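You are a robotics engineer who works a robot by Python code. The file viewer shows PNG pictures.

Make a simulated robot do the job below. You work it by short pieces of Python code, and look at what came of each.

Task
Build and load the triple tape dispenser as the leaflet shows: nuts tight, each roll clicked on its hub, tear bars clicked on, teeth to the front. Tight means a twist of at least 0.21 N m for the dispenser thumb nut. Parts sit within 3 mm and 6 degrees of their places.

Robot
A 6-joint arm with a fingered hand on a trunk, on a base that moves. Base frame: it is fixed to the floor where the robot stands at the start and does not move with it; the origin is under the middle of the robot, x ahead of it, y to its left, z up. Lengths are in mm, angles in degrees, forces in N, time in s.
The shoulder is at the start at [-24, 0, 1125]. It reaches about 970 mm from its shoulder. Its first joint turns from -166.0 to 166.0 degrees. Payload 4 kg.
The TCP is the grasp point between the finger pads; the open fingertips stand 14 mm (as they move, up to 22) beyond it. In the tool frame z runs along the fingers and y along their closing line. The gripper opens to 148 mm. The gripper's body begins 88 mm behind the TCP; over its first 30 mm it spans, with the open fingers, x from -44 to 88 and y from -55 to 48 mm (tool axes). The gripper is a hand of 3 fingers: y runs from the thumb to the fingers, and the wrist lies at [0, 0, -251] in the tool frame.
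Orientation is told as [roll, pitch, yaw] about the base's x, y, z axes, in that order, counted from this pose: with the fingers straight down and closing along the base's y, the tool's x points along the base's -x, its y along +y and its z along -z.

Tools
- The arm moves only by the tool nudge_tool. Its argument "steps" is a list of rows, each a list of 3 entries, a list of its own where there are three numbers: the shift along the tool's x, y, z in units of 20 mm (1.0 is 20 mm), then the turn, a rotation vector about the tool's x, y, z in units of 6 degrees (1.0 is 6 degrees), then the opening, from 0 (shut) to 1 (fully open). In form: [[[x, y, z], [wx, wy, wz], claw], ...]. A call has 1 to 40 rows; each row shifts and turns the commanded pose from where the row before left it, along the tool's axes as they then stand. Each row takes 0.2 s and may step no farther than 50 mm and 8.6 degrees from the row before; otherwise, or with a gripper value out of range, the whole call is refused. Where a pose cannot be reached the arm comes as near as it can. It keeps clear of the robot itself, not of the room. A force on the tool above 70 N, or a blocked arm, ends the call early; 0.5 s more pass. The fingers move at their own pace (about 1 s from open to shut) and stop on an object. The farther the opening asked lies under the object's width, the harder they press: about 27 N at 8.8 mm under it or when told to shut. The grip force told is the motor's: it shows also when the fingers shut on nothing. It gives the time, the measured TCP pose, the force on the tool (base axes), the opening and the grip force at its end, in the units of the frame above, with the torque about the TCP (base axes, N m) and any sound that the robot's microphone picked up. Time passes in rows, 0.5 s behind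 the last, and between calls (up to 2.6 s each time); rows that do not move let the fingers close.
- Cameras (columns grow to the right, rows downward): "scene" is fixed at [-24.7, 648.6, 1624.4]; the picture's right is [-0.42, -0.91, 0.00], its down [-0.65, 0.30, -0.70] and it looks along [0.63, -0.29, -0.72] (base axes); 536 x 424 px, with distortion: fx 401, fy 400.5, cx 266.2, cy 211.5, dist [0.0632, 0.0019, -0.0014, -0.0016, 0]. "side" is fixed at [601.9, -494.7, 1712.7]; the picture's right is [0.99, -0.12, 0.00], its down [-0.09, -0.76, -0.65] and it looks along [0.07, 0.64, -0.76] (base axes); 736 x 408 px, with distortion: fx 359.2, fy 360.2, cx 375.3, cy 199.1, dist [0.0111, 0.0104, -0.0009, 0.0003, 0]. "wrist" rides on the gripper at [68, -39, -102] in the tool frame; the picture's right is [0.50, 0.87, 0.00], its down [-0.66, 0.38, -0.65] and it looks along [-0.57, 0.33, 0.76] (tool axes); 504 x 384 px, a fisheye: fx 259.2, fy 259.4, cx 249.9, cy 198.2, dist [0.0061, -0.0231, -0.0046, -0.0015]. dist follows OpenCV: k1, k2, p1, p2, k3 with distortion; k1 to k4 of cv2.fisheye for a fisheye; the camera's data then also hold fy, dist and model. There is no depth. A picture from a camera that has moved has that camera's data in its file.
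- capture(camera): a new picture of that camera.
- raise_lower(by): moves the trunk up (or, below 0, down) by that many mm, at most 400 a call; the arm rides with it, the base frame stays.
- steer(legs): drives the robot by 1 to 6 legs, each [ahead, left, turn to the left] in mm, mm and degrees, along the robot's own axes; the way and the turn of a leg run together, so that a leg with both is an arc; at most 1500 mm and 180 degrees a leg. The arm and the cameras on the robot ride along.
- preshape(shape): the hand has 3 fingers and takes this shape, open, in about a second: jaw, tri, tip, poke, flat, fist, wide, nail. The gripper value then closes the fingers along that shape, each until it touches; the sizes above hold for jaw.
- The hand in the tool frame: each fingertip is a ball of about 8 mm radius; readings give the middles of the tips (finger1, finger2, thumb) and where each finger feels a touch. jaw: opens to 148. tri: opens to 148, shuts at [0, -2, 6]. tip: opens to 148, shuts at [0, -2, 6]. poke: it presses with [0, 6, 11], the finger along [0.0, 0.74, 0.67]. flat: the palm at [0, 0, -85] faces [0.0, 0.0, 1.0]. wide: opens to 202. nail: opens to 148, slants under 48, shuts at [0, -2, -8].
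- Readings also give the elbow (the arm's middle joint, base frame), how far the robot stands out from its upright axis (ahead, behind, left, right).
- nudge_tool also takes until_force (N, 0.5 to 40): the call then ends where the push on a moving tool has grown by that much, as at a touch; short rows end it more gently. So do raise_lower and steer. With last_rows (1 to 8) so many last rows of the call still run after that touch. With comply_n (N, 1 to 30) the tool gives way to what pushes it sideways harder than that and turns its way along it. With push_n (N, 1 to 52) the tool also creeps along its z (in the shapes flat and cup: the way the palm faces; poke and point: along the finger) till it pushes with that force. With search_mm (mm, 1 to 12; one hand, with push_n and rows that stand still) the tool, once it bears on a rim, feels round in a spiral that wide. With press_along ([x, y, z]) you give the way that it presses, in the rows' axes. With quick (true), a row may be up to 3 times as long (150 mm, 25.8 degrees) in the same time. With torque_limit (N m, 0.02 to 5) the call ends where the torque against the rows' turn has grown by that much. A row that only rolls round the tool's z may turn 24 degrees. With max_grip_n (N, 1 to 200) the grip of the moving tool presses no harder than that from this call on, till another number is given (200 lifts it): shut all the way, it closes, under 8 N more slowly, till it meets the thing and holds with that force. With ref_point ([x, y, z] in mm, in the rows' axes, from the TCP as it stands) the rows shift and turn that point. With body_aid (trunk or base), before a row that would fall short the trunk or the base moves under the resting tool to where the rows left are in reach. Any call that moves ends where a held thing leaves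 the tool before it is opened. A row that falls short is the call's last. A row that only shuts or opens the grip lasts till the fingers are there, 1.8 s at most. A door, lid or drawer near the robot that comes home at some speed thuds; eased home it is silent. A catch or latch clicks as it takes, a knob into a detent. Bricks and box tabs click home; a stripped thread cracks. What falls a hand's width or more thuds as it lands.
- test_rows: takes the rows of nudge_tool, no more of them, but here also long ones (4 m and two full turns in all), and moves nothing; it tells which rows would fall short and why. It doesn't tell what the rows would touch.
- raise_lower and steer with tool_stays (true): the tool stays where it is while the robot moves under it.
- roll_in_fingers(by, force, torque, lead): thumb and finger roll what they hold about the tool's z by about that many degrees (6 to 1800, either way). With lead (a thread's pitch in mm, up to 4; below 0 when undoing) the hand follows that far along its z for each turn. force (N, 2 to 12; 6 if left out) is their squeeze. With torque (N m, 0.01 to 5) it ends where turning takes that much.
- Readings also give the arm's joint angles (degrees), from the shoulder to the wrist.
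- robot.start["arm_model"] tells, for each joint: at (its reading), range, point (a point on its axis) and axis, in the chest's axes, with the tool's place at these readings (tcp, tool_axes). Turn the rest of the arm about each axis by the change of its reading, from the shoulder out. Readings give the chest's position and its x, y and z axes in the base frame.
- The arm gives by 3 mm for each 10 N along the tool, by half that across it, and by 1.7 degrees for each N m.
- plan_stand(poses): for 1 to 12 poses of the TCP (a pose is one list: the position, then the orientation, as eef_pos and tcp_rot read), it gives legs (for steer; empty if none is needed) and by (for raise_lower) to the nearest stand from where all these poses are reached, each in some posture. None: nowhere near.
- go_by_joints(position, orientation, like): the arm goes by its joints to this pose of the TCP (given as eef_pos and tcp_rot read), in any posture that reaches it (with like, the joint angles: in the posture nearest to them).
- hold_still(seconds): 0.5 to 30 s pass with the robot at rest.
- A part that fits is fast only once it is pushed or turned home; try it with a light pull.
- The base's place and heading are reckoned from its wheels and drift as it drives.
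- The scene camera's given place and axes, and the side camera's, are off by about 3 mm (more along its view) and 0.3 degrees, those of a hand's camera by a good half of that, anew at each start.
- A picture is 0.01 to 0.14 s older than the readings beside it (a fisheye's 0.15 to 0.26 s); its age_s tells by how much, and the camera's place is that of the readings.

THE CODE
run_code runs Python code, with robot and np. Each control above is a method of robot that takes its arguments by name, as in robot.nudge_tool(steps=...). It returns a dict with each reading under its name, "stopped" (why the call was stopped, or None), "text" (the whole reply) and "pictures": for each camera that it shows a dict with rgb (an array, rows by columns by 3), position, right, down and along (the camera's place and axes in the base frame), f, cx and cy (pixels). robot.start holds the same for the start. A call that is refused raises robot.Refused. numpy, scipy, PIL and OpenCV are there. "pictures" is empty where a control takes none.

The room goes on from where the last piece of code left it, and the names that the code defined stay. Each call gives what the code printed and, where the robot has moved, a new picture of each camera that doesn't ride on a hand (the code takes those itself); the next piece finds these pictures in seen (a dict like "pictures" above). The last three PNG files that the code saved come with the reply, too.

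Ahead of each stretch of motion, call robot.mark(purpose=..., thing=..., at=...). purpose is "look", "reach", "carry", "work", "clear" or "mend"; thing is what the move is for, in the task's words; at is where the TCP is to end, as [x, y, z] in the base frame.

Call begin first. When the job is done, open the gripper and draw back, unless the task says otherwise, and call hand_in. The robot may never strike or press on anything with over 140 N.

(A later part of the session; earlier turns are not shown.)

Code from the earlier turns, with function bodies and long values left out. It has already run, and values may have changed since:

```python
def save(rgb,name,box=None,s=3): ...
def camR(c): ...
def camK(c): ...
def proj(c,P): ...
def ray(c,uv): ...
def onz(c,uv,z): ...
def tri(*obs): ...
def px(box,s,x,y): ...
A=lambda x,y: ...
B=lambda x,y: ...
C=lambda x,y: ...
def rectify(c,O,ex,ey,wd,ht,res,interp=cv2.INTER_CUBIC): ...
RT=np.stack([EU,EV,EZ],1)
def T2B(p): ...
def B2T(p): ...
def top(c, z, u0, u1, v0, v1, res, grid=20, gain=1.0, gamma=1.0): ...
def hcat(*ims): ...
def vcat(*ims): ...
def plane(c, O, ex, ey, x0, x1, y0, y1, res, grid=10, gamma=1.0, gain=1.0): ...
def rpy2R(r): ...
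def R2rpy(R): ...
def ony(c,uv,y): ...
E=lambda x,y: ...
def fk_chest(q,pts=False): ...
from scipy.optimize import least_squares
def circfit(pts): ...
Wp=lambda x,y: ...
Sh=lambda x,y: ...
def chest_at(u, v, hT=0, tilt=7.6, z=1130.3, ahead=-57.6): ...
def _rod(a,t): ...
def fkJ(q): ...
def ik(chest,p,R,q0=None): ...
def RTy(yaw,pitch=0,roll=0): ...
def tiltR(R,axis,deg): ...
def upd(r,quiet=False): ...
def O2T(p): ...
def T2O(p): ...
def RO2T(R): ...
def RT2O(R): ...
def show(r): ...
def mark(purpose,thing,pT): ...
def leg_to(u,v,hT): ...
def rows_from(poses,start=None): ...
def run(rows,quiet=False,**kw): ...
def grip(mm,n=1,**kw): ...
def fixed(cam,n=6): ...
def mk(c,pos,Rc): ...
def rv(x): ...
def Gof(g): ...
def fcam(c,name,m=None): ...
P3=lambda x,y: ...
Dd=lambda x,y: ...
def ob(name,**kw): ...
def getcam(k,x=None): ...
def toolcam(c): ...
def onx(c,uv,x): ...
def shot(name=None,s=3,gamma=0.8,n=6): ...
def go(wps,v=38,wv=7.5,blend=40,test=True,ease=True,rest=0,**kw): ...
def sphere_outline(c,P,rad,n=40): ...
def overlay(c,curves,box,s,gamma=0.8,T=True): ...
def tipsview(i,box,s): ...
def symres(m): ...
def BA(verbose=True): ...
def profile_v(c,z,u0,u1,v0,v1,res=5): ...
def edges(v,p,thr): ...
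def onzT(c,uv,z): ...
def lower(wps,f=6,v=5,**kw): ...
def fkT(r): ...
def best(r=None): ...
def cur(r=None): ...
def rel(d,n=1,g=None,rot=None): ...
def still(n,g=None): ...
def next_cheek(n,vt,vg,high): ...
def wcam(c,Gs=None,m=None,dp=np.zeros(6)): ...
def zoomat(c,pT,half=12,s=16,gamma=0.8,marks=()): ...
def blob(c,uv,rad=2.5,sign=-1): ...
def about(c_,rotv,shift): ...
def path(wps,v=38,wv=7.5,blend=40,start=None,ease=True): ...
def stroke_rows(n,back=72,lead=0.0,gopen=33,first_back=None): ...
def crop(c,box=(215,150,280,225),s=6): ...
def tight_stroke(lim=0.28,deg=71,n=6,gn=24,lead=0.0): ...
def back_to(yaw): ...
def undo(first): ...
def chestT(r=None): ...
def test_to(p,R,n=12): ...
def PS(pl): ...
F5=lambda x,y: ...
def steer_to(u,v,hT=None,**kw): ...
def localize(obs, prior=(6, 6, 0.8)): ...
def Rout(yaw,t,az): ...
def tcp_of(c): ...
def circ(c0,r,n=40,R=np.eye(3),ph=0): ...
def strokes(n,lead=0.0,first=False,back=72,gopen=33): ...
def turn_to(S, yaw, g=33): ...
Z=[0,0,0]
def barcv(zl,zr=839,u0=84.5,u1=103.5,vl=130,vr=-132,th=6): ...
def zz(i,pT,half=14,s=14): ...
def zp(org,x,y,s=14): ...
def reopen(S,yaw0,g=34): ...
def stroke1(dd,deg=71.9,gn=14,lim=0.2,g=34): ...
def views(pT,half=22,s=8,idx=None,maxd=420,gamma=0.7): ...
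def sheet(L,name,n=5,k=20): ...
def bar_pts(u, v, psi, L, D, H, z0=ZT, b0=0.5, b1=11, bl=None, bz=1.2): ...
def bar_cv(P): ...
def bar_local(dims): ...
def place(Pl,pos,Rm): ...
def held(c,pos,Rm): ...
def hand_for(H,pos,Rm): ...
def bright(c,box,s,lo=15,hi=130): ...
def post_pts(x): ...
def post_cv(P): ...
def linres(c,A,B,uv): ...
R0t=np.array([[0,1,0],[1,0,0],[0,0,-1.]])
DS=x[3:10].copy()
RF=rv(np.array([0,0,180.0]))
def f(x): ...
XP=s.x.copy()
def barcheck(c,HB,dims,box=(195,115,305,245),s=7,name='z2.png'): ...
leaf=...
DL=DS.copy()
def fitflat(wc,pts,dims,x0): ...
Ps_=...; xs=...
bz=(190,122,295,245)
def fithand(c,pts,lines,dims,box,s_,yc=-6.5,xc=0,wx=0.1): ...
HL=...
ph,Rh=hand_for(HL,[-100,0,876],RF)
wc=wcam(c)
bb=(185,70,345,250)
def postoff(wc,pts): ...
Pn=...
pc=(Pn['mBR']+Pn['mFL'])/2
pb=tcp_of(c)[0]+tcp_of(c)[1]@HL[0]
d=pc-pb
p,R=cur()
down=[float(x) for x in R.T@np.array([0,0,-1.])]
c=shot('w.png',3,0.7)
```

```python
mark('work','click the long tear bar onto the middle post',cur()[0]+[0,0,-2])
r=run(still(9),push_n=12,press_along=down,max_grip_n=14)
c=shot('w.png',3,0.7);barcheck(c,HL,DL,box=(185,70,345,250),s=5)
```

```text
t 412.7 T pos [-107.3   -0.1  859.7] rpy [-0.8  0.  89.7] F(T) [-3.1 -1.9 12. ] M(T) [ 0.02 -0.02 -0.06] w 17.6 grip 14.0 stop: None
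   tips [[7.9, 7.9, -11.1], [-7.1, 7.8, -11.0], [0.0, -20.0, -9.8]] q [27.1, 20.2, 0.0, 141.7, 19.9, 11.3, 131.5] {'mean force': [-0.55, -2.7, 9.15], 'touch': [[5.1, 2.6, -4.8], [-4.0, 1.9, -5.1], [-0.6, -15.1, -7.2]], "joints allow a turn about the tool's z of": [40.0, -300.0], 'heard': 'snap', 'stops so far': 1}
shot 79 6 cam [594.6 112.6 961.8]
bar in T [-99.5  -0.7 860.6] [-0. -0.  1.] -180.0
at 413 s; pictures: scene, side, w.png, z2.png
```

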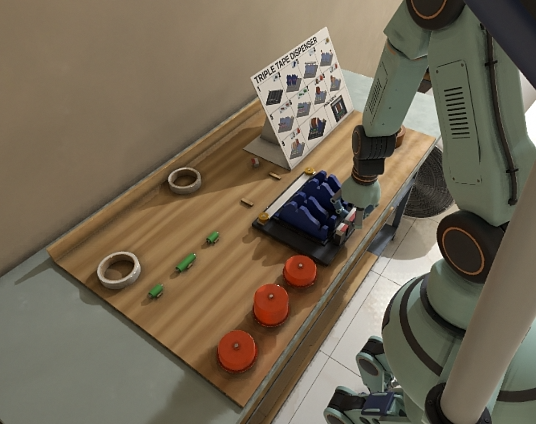

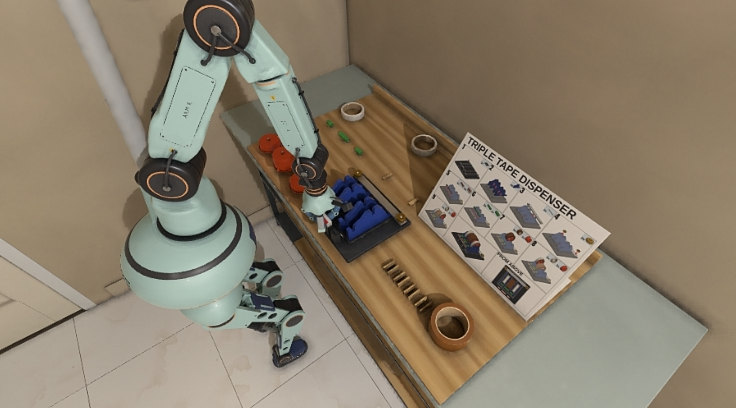

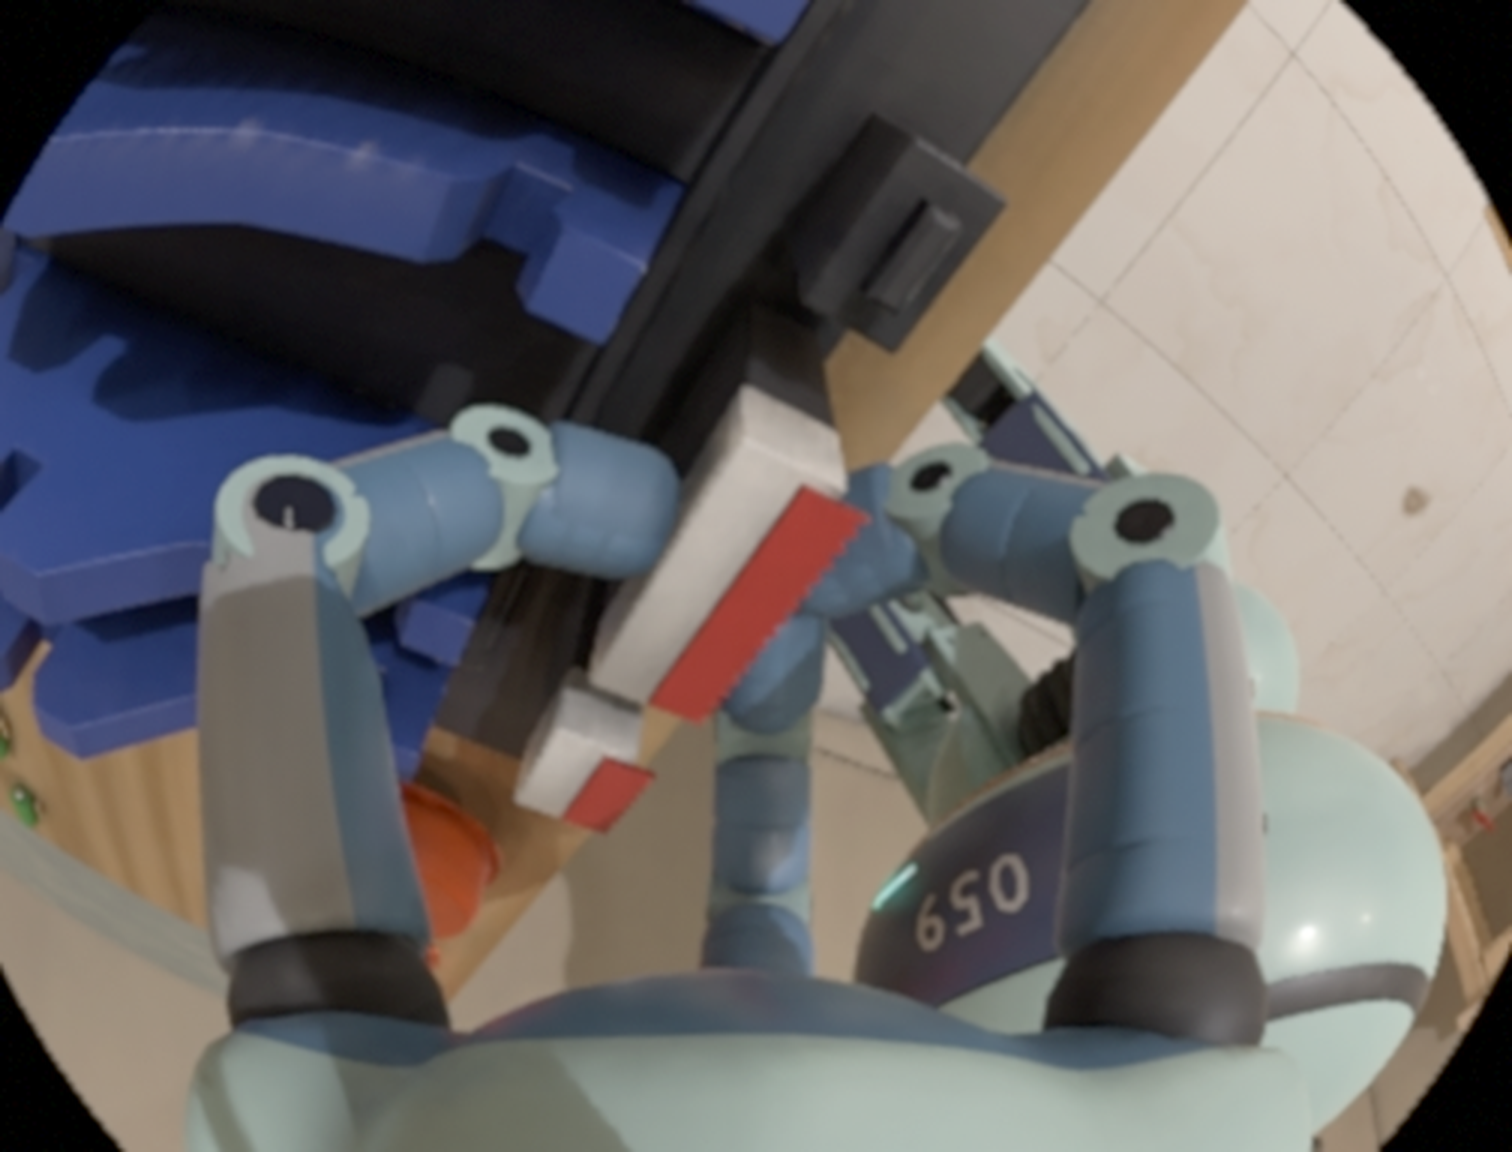

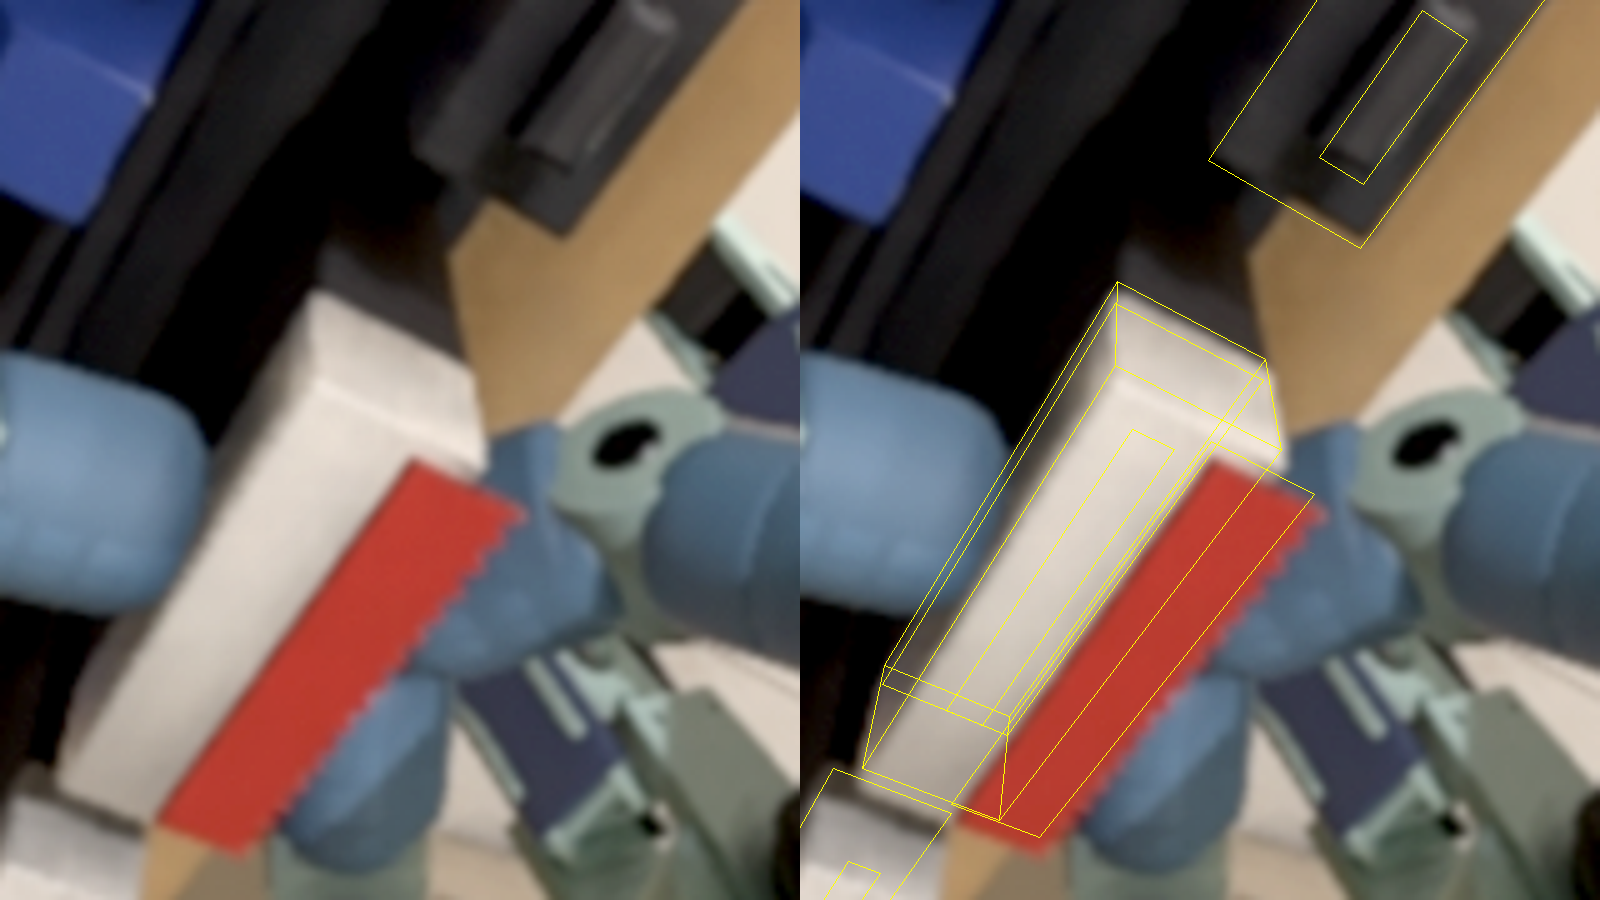

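```python
mark('work','light pull on the long tear bar',cur()[0]+[0,0,4])
r=run(rel([0.3,-0.8,7.3],5)+still(2))
Fz=(RT.T@np.array(r['mean force']))[2];print(Fz,r.get('heard'))
Rg=tiltR(RTy(xs[2]-90),[1,0,0],-5);print(Rg[:,2])
tg=np.r_[xs[:2],0]-Rg@np.array([0,-6.5,0]);tg[2]=811;print(tg)
if Fz<-1.5 and not r.get('heard'):
    p,R=cur();mark('clear','long tear bar',p+[0,0,40])
    run(rel([0,0,-1.3],1,g=40)+still(1,40),quiet=True)
    mark('reach','short tear bar',tg)
    r=go([(p+[0,0,35],R,None),([-75,5,935],RTy(-250),None),([60,0,945],RTy(-160),None),([190,-20,915],RTy(-80),None),(tg+[-5,35,60],Rg,None),(tg+[0,24,36],Rg,None)],v=36,wv=8.4,blend=22,rest=3)
    c=shot('w.png',3,0.7);wc=wcam(c)
```

```text
t 414.3 T pos [-107.3    0.   861.4] rpy [-0.5 -0.1 90. ] F(T) [-4.1 -1.  -6.8] M(T) [-0.02  0.06  0.03] w 15.5 grip 14.4 stop: None
   tips [[8.6, 7.0, -9.7], [-6.3, 7.0, -10.1], [0.0, -20.0, -9.8]] q [27.1, 19.9, 0.0, 141.5, 18.2, 12.0, 133.0] {'mean force': [-2.72, -0.71, -5.62], 'touch': [[6.1, 0.6, -4.4], [-5.3, 1.3, -3.4], [-0.1, -15.4, -8.6]], "joints allow a turn about the tool's z of": [40.0, -310.0], 'stops so far': 1}
-5.62 None
[ 0.   -0.09 -1.  ]
[273.71 -82.23 811.  ]
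t 422.2 T pos [273.  -58.6 846.6] rpy [ -3.7  -3.4 -42.3] F(T) [-0.4 -0.1  0.8] M(T) [-0.01  0.    0.01] w 40.3 grip 0.0 stop: None
   tips [[24.4, 13.6, -8.1], [-25.2, 15.0, -8.4], [-0.1, -27.8, -7.4]] q [13.8, 60.0, 0.0, 52.3, -3.5, 59.0, -61.8] {'mean force': [0.39, 0.24, 0.16], "joints allow a turn about the tool's z of": [230.0, -110.0], 'stops so far': 1}
shot 80 6 cam [808.1 275.1 946.7]
at 422 s; pictures: scene, side, w.png
```

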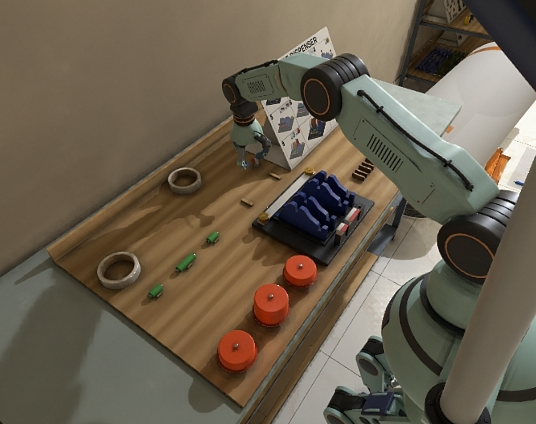

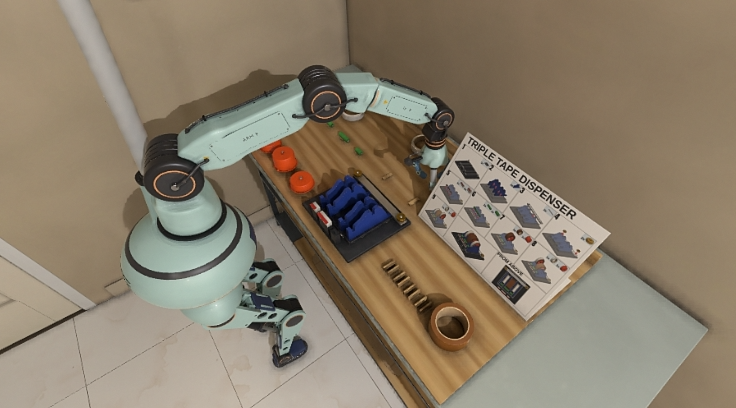

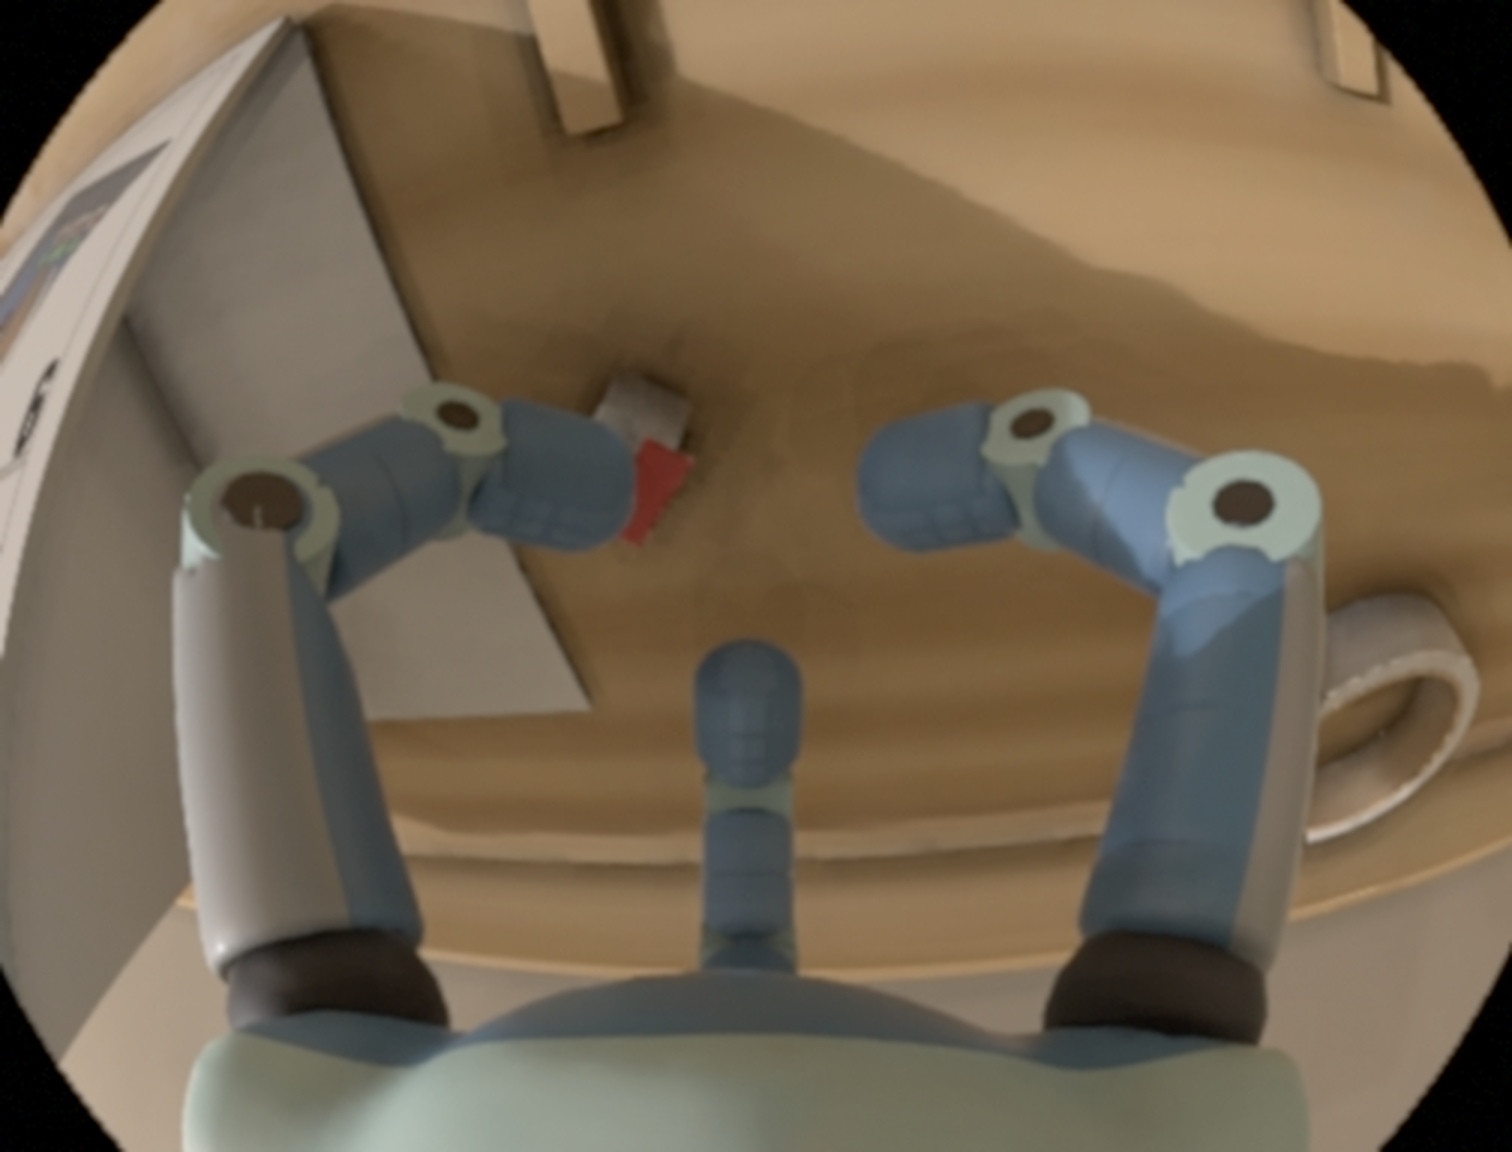

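```python
xs2,Ps2=fitflat(wc,[('BL0',631,366),('FL0',692,401),('bBL',646,438),('bFL',693,458),('bFR',639,550)],DS,xs)
overlay(wc,bar_cv(Ps_)+leaf,(0,0,260,260),4,0.7).save('z2.png')
```

```text
[268.9 -86.6  46.8] [-1.6  0.5 -0.1  0.5  0.7 -0.8  0.3  0.6  0.  -2.1]
at 422 s; pictures: z2.png
```

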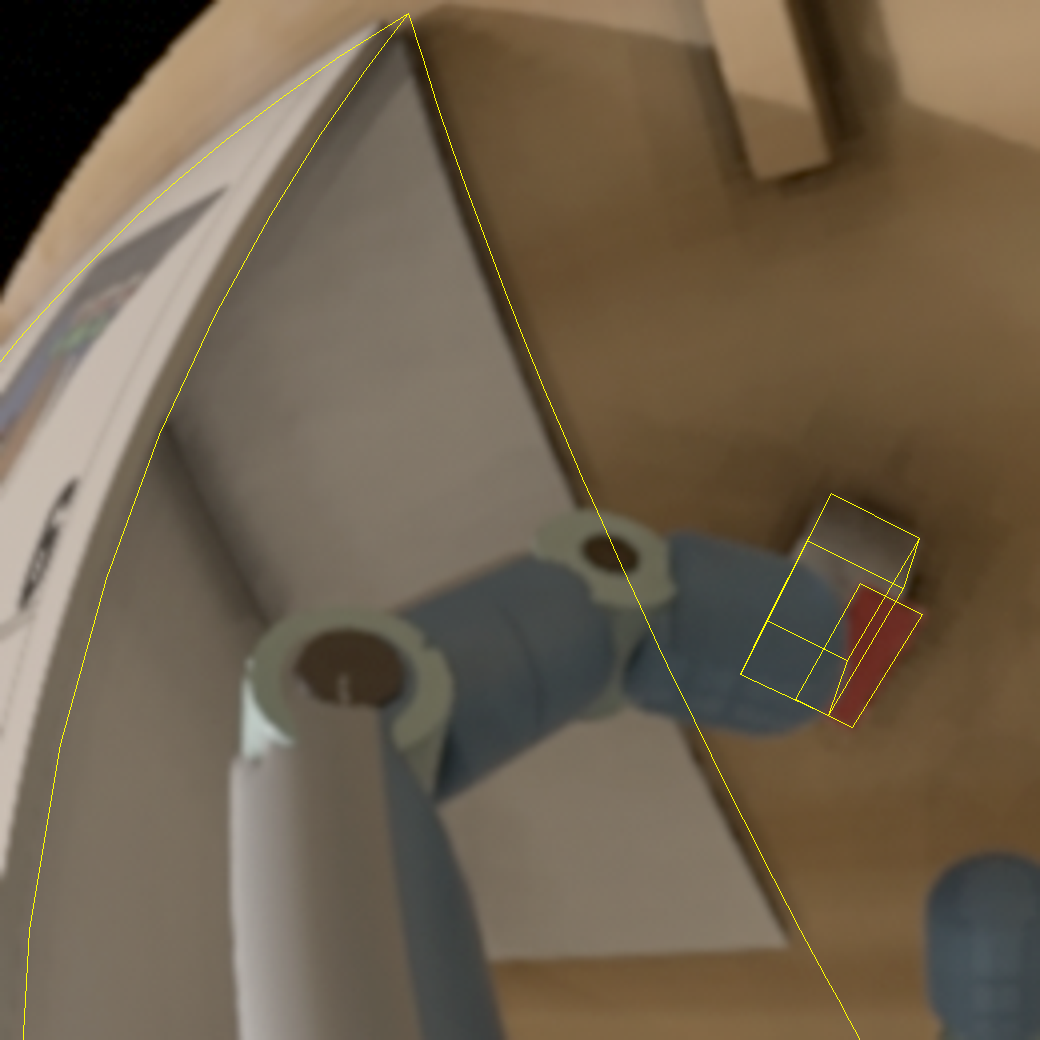

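```python
tg=np.r_[(xs[:2]+xs2[:2])/2,0]-Rg@np.array([0,-6.5,0]);tg[2]=810.8
mark('reach','short tear bar',tg)
out,rw=path([(tg+[0,8,21],Rg,36),(tg+[0,0,19],Rg,None),(tg+[0,0,6],Rg,None)],v=5,blend=3,ease=False)
r=run(rw+[[Z,Z,rw[-1][2]]],until_force=3)
if not r['stopped']:
    r=lower([(tg,Rg,None)],f=2.5,v=4)
    r=run(still(3,g=0),max_grip_n=7)
c=shot('w.png',3,0.7);wc=wcam(c)
bz=(190,140,290,240);overlay(bright(wc,0,0,20,170),[],bz,9,0.8).save('z2.png')
```

```text
t 424.4 T pos [272.9 -80.5 815.9] rpy [ -3.7  -3.4 -41.7] F(T) [ 0.4 -0.  -0.5] M(T) [ 0.03 -0.01  0.  ] w 34.5 grip 0.1 stop: None
   tips [[22.0, 13.7, -7.8], [-21.5, 12.8, -8.2], [0.4, -26.1, -8.4]] q [15.5, 64.5, 0.0, 48.2, -3.2, 58.6, -64.1] {"joints allow a turn about the tool's z of": [230.0, -100.0], 'stops so far': 1}
t 425.2 T pos [274.9 -82.8 812.7] rpy [ -3.7  -3.4 -41.8] F(T) [-0.1 -0.3  0.2] M(T) [ 0.01 -0.    0.01] w 34.5 grip 0.0 stop: None
   tips [[22.0, 13.7, -7.8], [-21.5, 12.8, -8.2], [0.4, -26.1, -8.4]] q [15.6, 65.4, 0.0, 46.9, -3.2, 58.8, -64.2] {"joints allow a turn about the tool's z of": [230.0, -100.0], 'stops so far': 1}
t 426.7 T pos [274.7 -83.1 810.9] rpy [ -3.7  -3.4 -41.8] F(T) [-0.  -0.2 -0.3] M(T) [0.03 0.02 0.  ] w 21.1 grip 4.4 stop: None
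   tips [[12.8, 9.9, -9.5], [-14.6, 10.3, -8.8], [0.3, -20.2, -8.8]] q [15.6, 65.5, 0.0, 47.0, -3.2, 58.7, -64.2] {'mean force': [0.02, 0.01, -0.04], 'touch': [[11.1, 3.2, -6.6], [-11.8, 3.6, -7.9], [-0.1, -14.4, -9.2]], "joints allow a turn about the tool's z of": [230.0, -100.0], 'stops so far': 1}
shot 81 6 cam [821.5 256.1 911.7]
at 427 s; pictures: scene, side, w.png, z2.png
```

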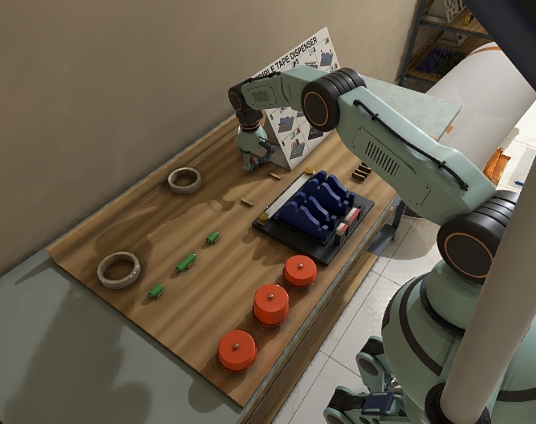

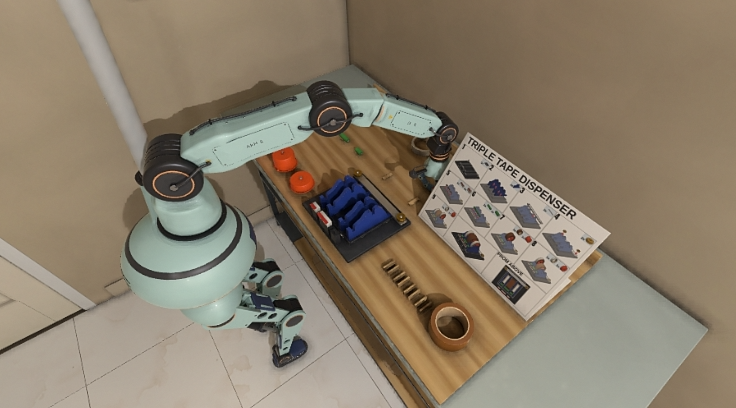

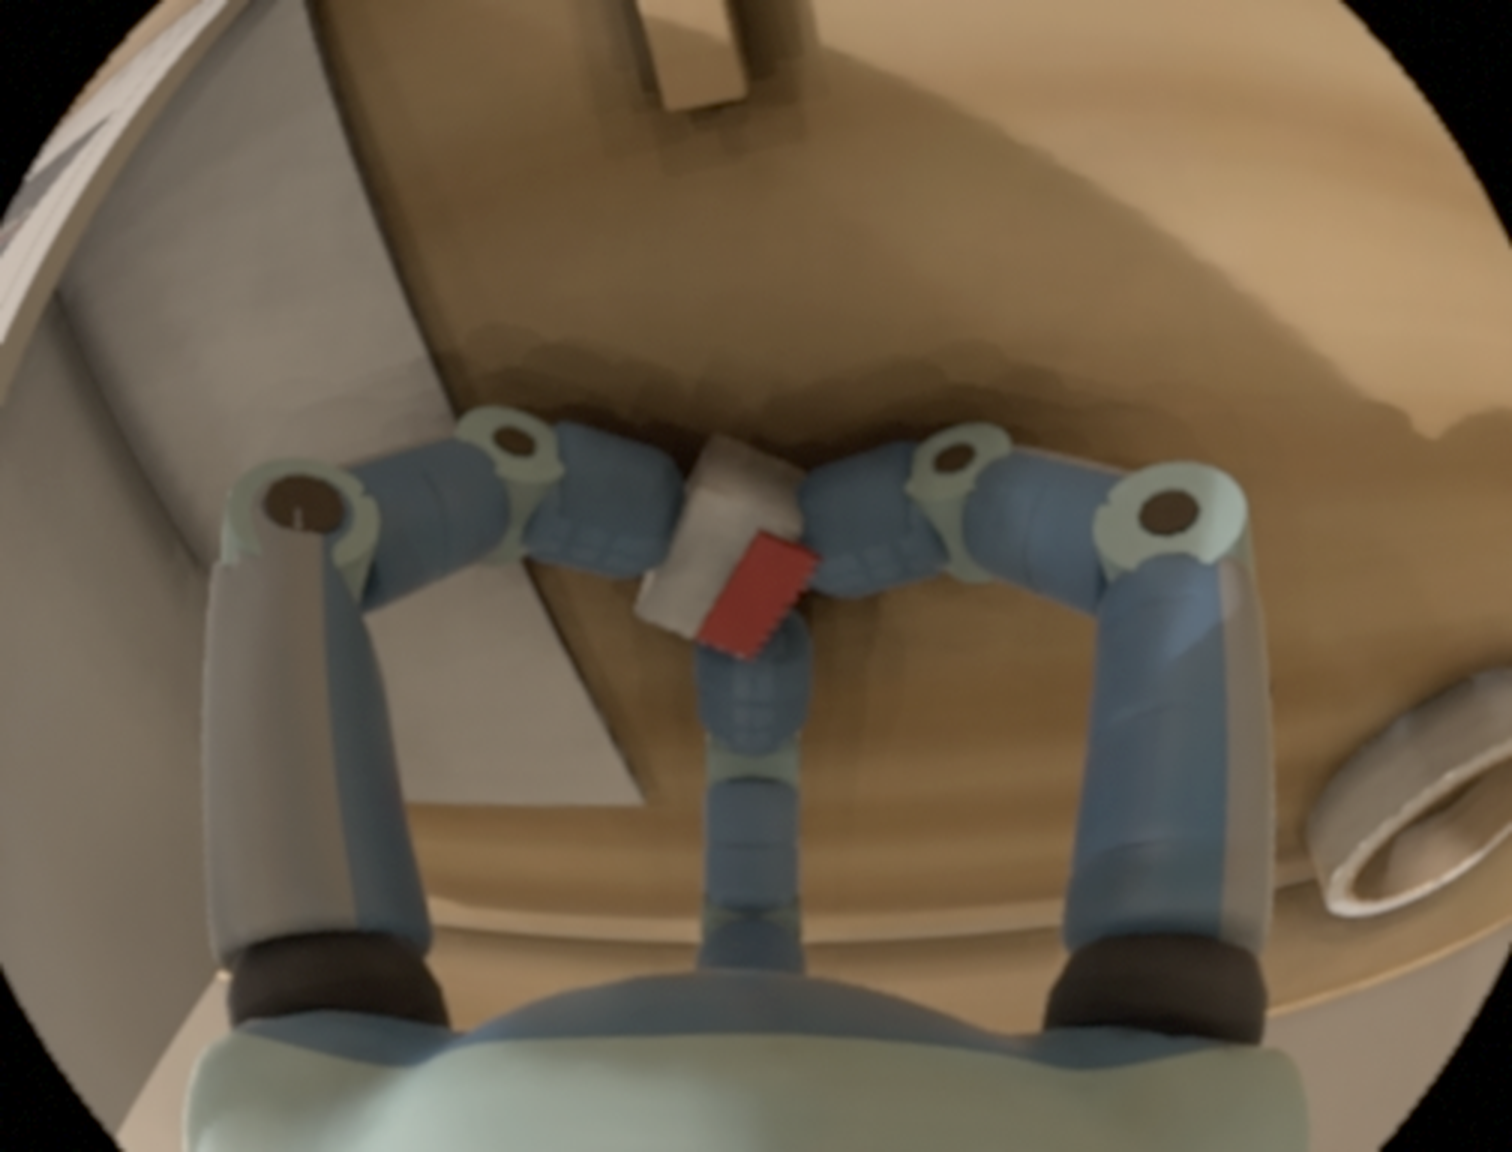

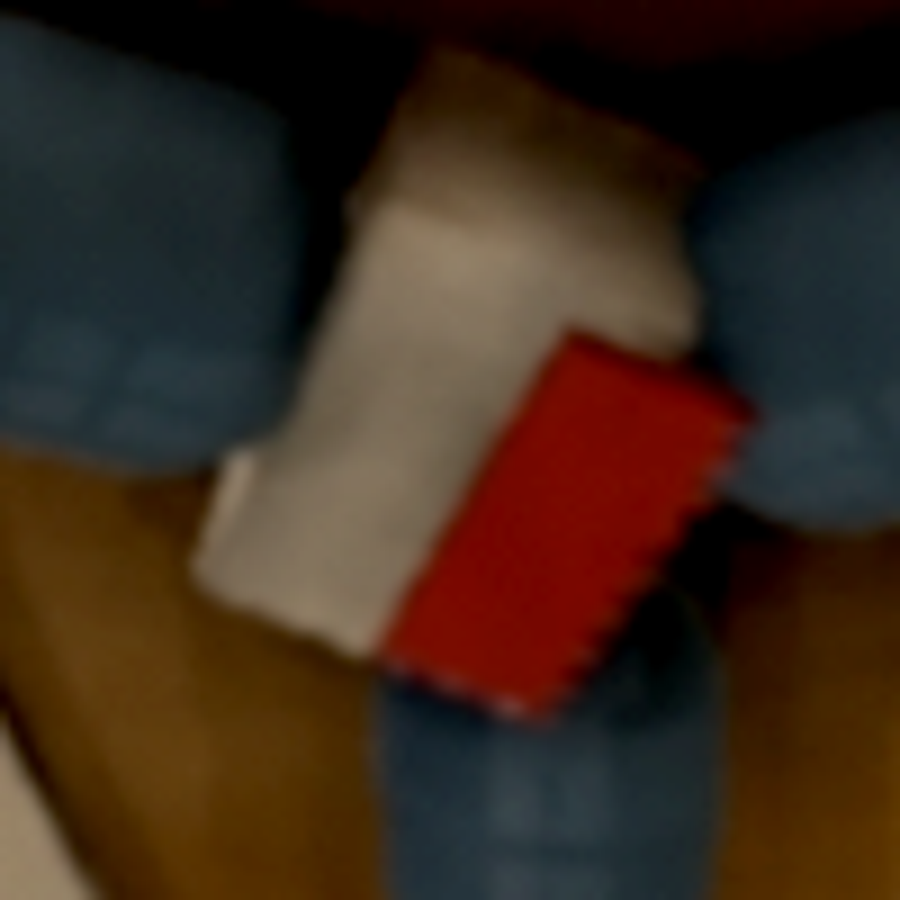

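```python
HS=fithand(c,[('BL0',435,40),('FL1',700,335),('bBL',568,325),('bFL',762,412),('bFR',540,730),('bBR',378,660),('BR1',190,578)],[('BL0','FL0',690,162),('BL0','BR0',350,200),('BL1','BR1',250,480),('BR0','BR1',222,465)],DS,bz,9,yc=-6,wx=0.3)
p,R=tcp_of(c);print(p+R@HS[0],(R@HS[1])[:,2])
ph,Rh=hand_for(HS,[-100.5,-54.3,876],RF);print(ph,R2rpy(Rh))
```

```text
[ 2.7 -6.1  0.4 -3.6  1.7 -3.9] [ 0.3  0.  -0.2  0.   0.5  0.2 -0.3 -0.4 -0.7 -0.6 -1.5 -0.2  0.6  1.3  0.6  0.2  0.3  0.6  0.7 -0.4]
[268.78 -85.54 810.99] [-0.02  0.02  1.  ]
[-106.43  -51.22  876.09] [-3.55 -1.85 86.13]
at 427 s; pictures: z3.png
```

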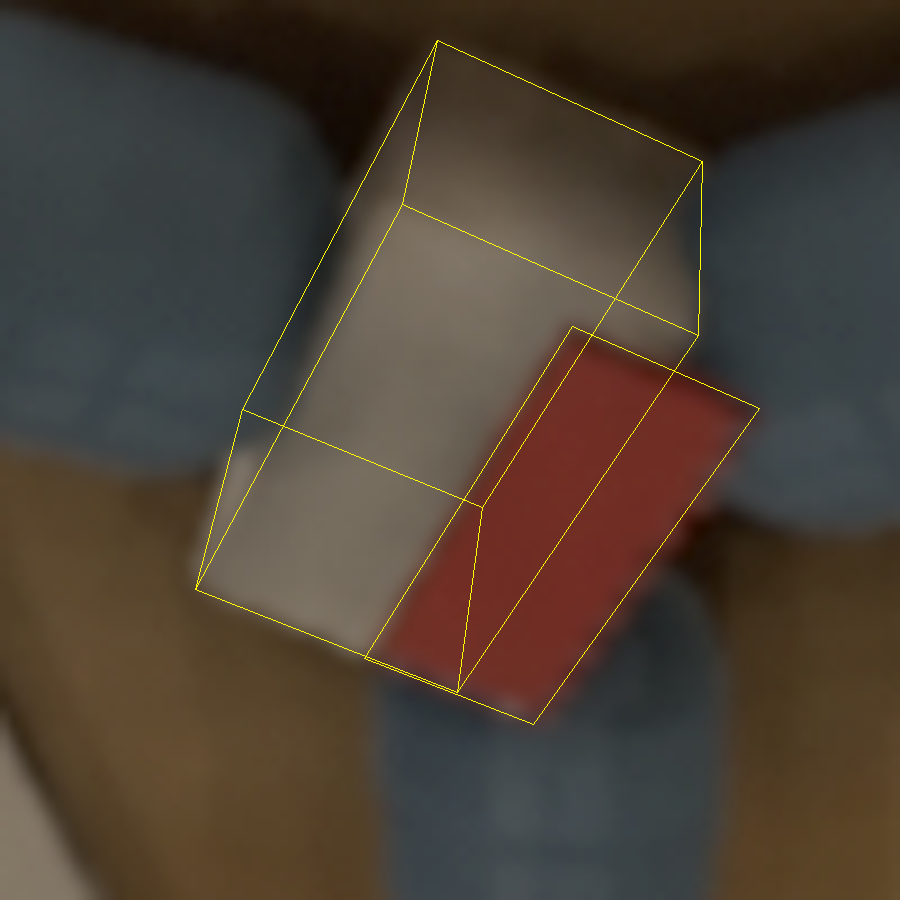

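```python
p,R=cur()
mark('carry','short tear bar to the right post',ph-[0,0,14])
r=go([(p+[0,4,14],R,None),(p+[-2,34,30],R,None),([225,-15,895],RTy(-65),None),([60,-10,945],RTy(-160),None),([-75,-45,937],RTy(-250),None),(ph+[0,0,25],Rh,None),(ph,Rh,None)],v=32,wv=8.4,blend=14,rest=3)
c=shot('w.png',3,0.7);barcheck(c,HS,DS,box=(165,110,325,280),s=5)
```

```text
t 433.8 T pos [-105.5  -49.9  878. ] rpy [-3.3 -2.  85.8] F(T) [0.  0.2 0.9] M(T) [ 0.   -0.01 -0.02] w 21.2 grip 5.1 stop: None
   tips [[13.8, 8.0, -9.0], [-15.5, 8.9, -9.2], [0.3, -20.2, -8.8]] q [36.7, 19.3, 0.0, 137.5, 27.5, 17.4, 119.2] {'mean force': [0.41, 0.21, -0.12], 'touch': [[13.5, 1.7, -8.6], [-10.5, 2.7, -8.7], [1.1, -13.9, -8.4]], "joints allow a turn about the tool's z of": [50.0, -290.0], 'stops so far': 1}
shot 82 6 cam [616.6  61.2 980. ]
bar in T [-99.4 -52.8 878. ] [0.01 0.   1.  ] 179.6
at 434 s; pictures: scene, side, w.png, z2.png
```

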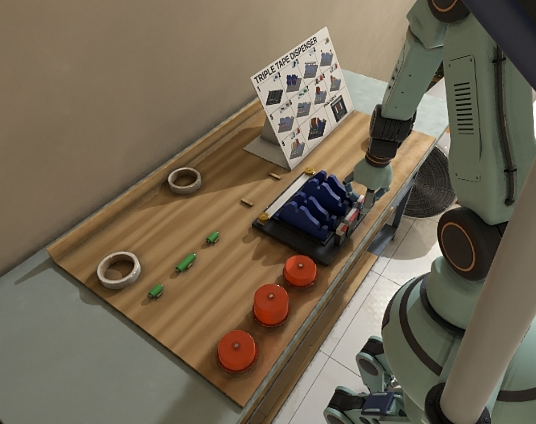

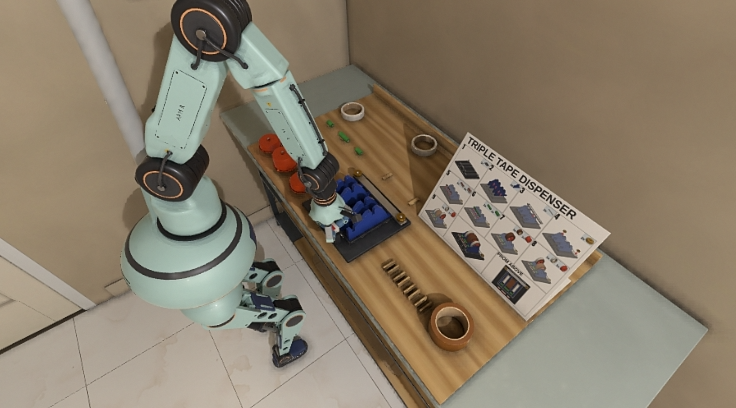

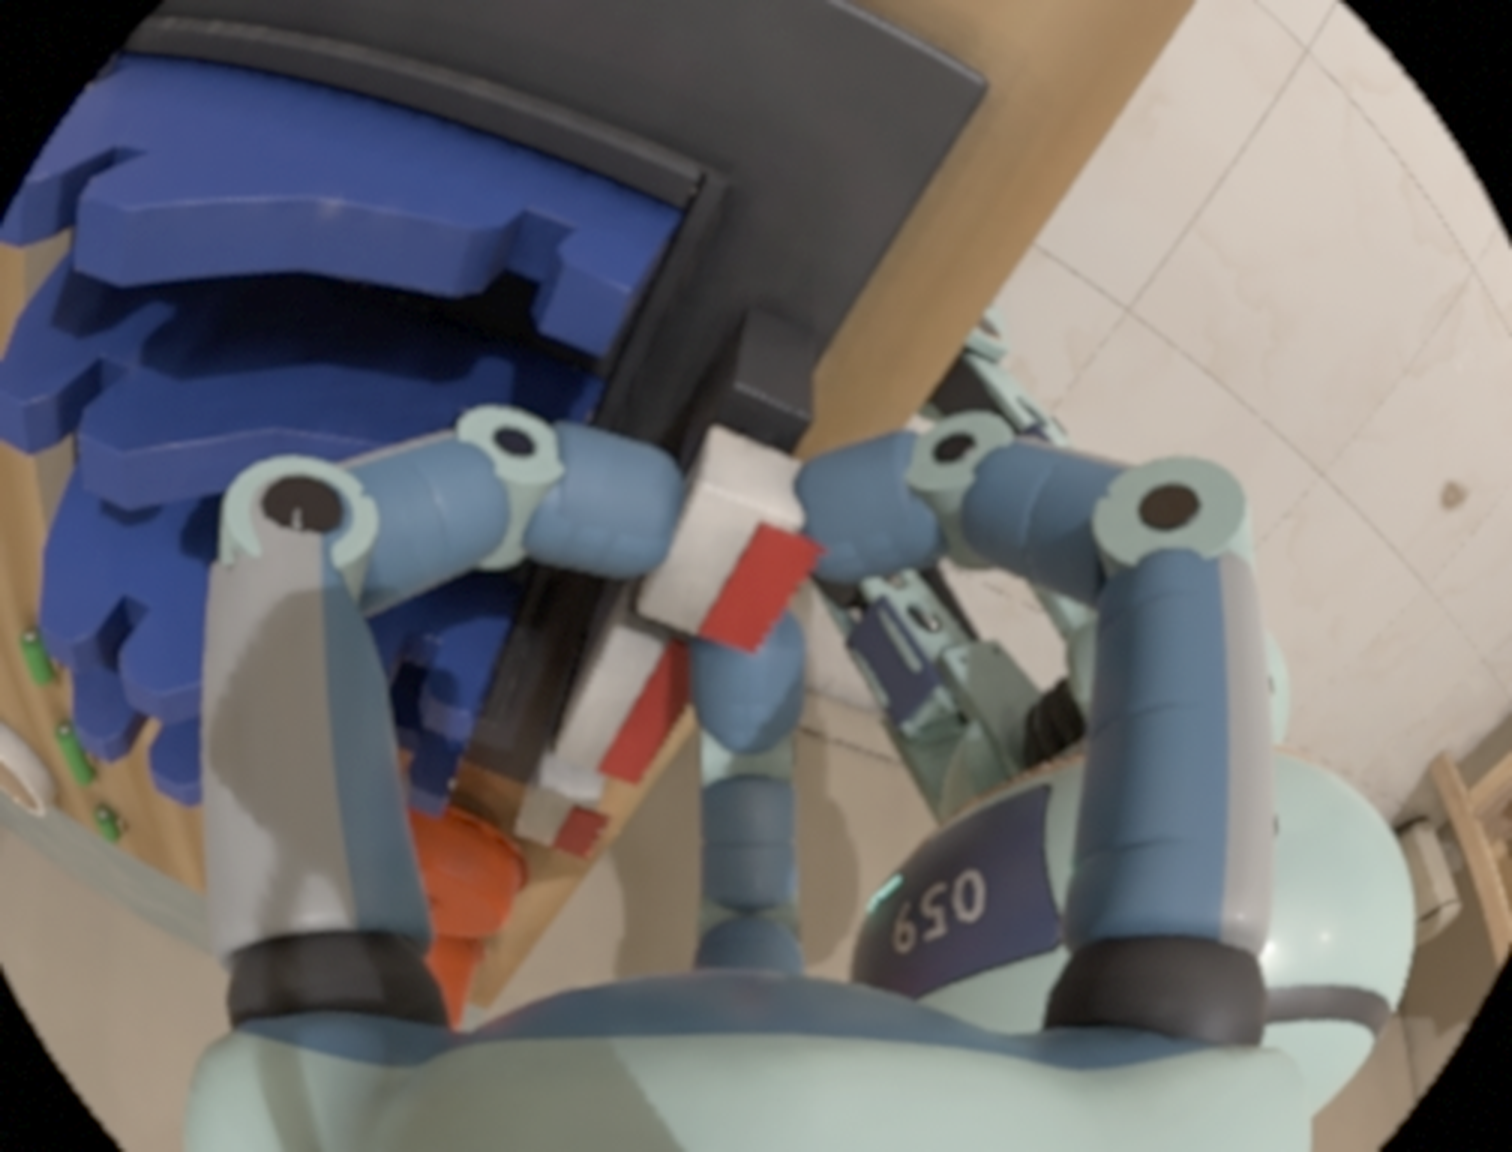

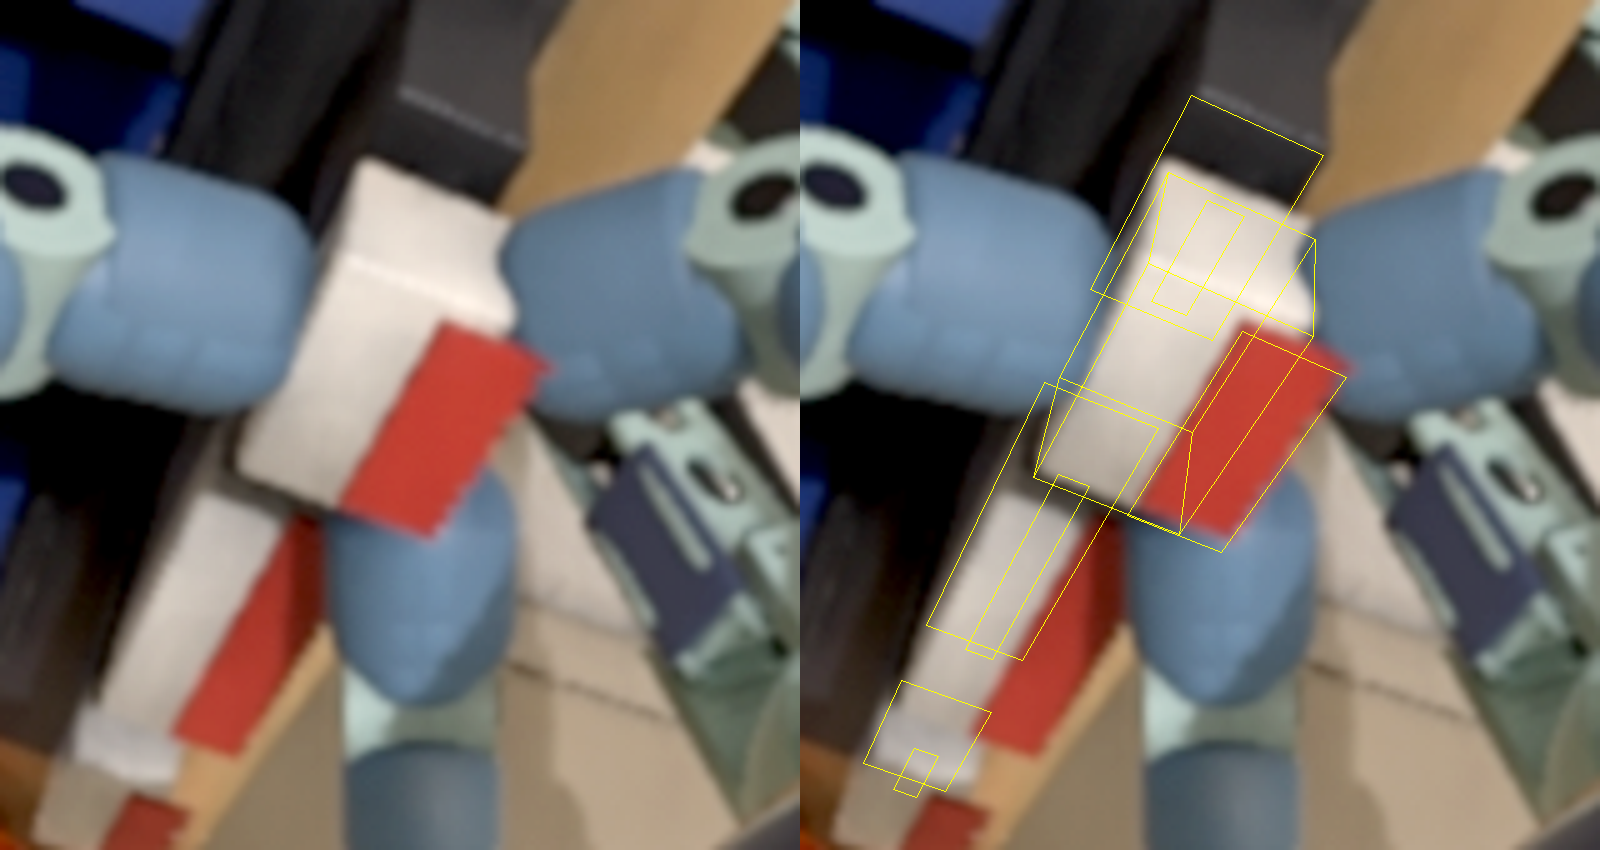

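```python
wc=wcam(c);bb=(165,110,325,280)
HS=fithand(c,[('BL0',366,157),('BL1',350,258),('FL1',520,320),('bBL',442,318),('bFL',553,367),('bFR',432,541),('bBR',337,503),('BR1',238,464)],[('BL0','FL0',508,218)],DS,bb,5,yc=-6,wx=0.3)
Pn,Xn=postoff(wc,[('rBR',px(bb,5,399,94)),('rFR',px(bb,5,527,149))])
pc=(Pn['rBR']+Pn['rFL'])/2;pt,Rt=tcp_of(c);pb=pt+Rt@HS[0];Rb=Rt@HS[1];d=pc-pb;print(pc,pb,d,Rb[:,2],np.degrees(np.arctan2(Rb[1,0],Rb[0,0])))
```

```text
[ 4.4 -6.6  0.5 -2.6  3.6 -5.3] [ 0.4  0.3 -0.2 -0.7 -0.6  0.7  0.8  0.5 -0.2 -0.6 -0.3 -0.6 -0.2  0.1  0.5  0.6  0.1  1.2 -0.6]
[-0.4 -0.6  0.1 -0.2] [-0.4 -0.5  0.4  0.6  0.1 -0.2]
[-100.36  -53.97  861.96] [-99.03 -54.55 877.78] [ -1.33   0.59 -15.82] [-0.01  0.03  1.  ] -179.0229271793378
at 434 s; pictures: z3.png
```

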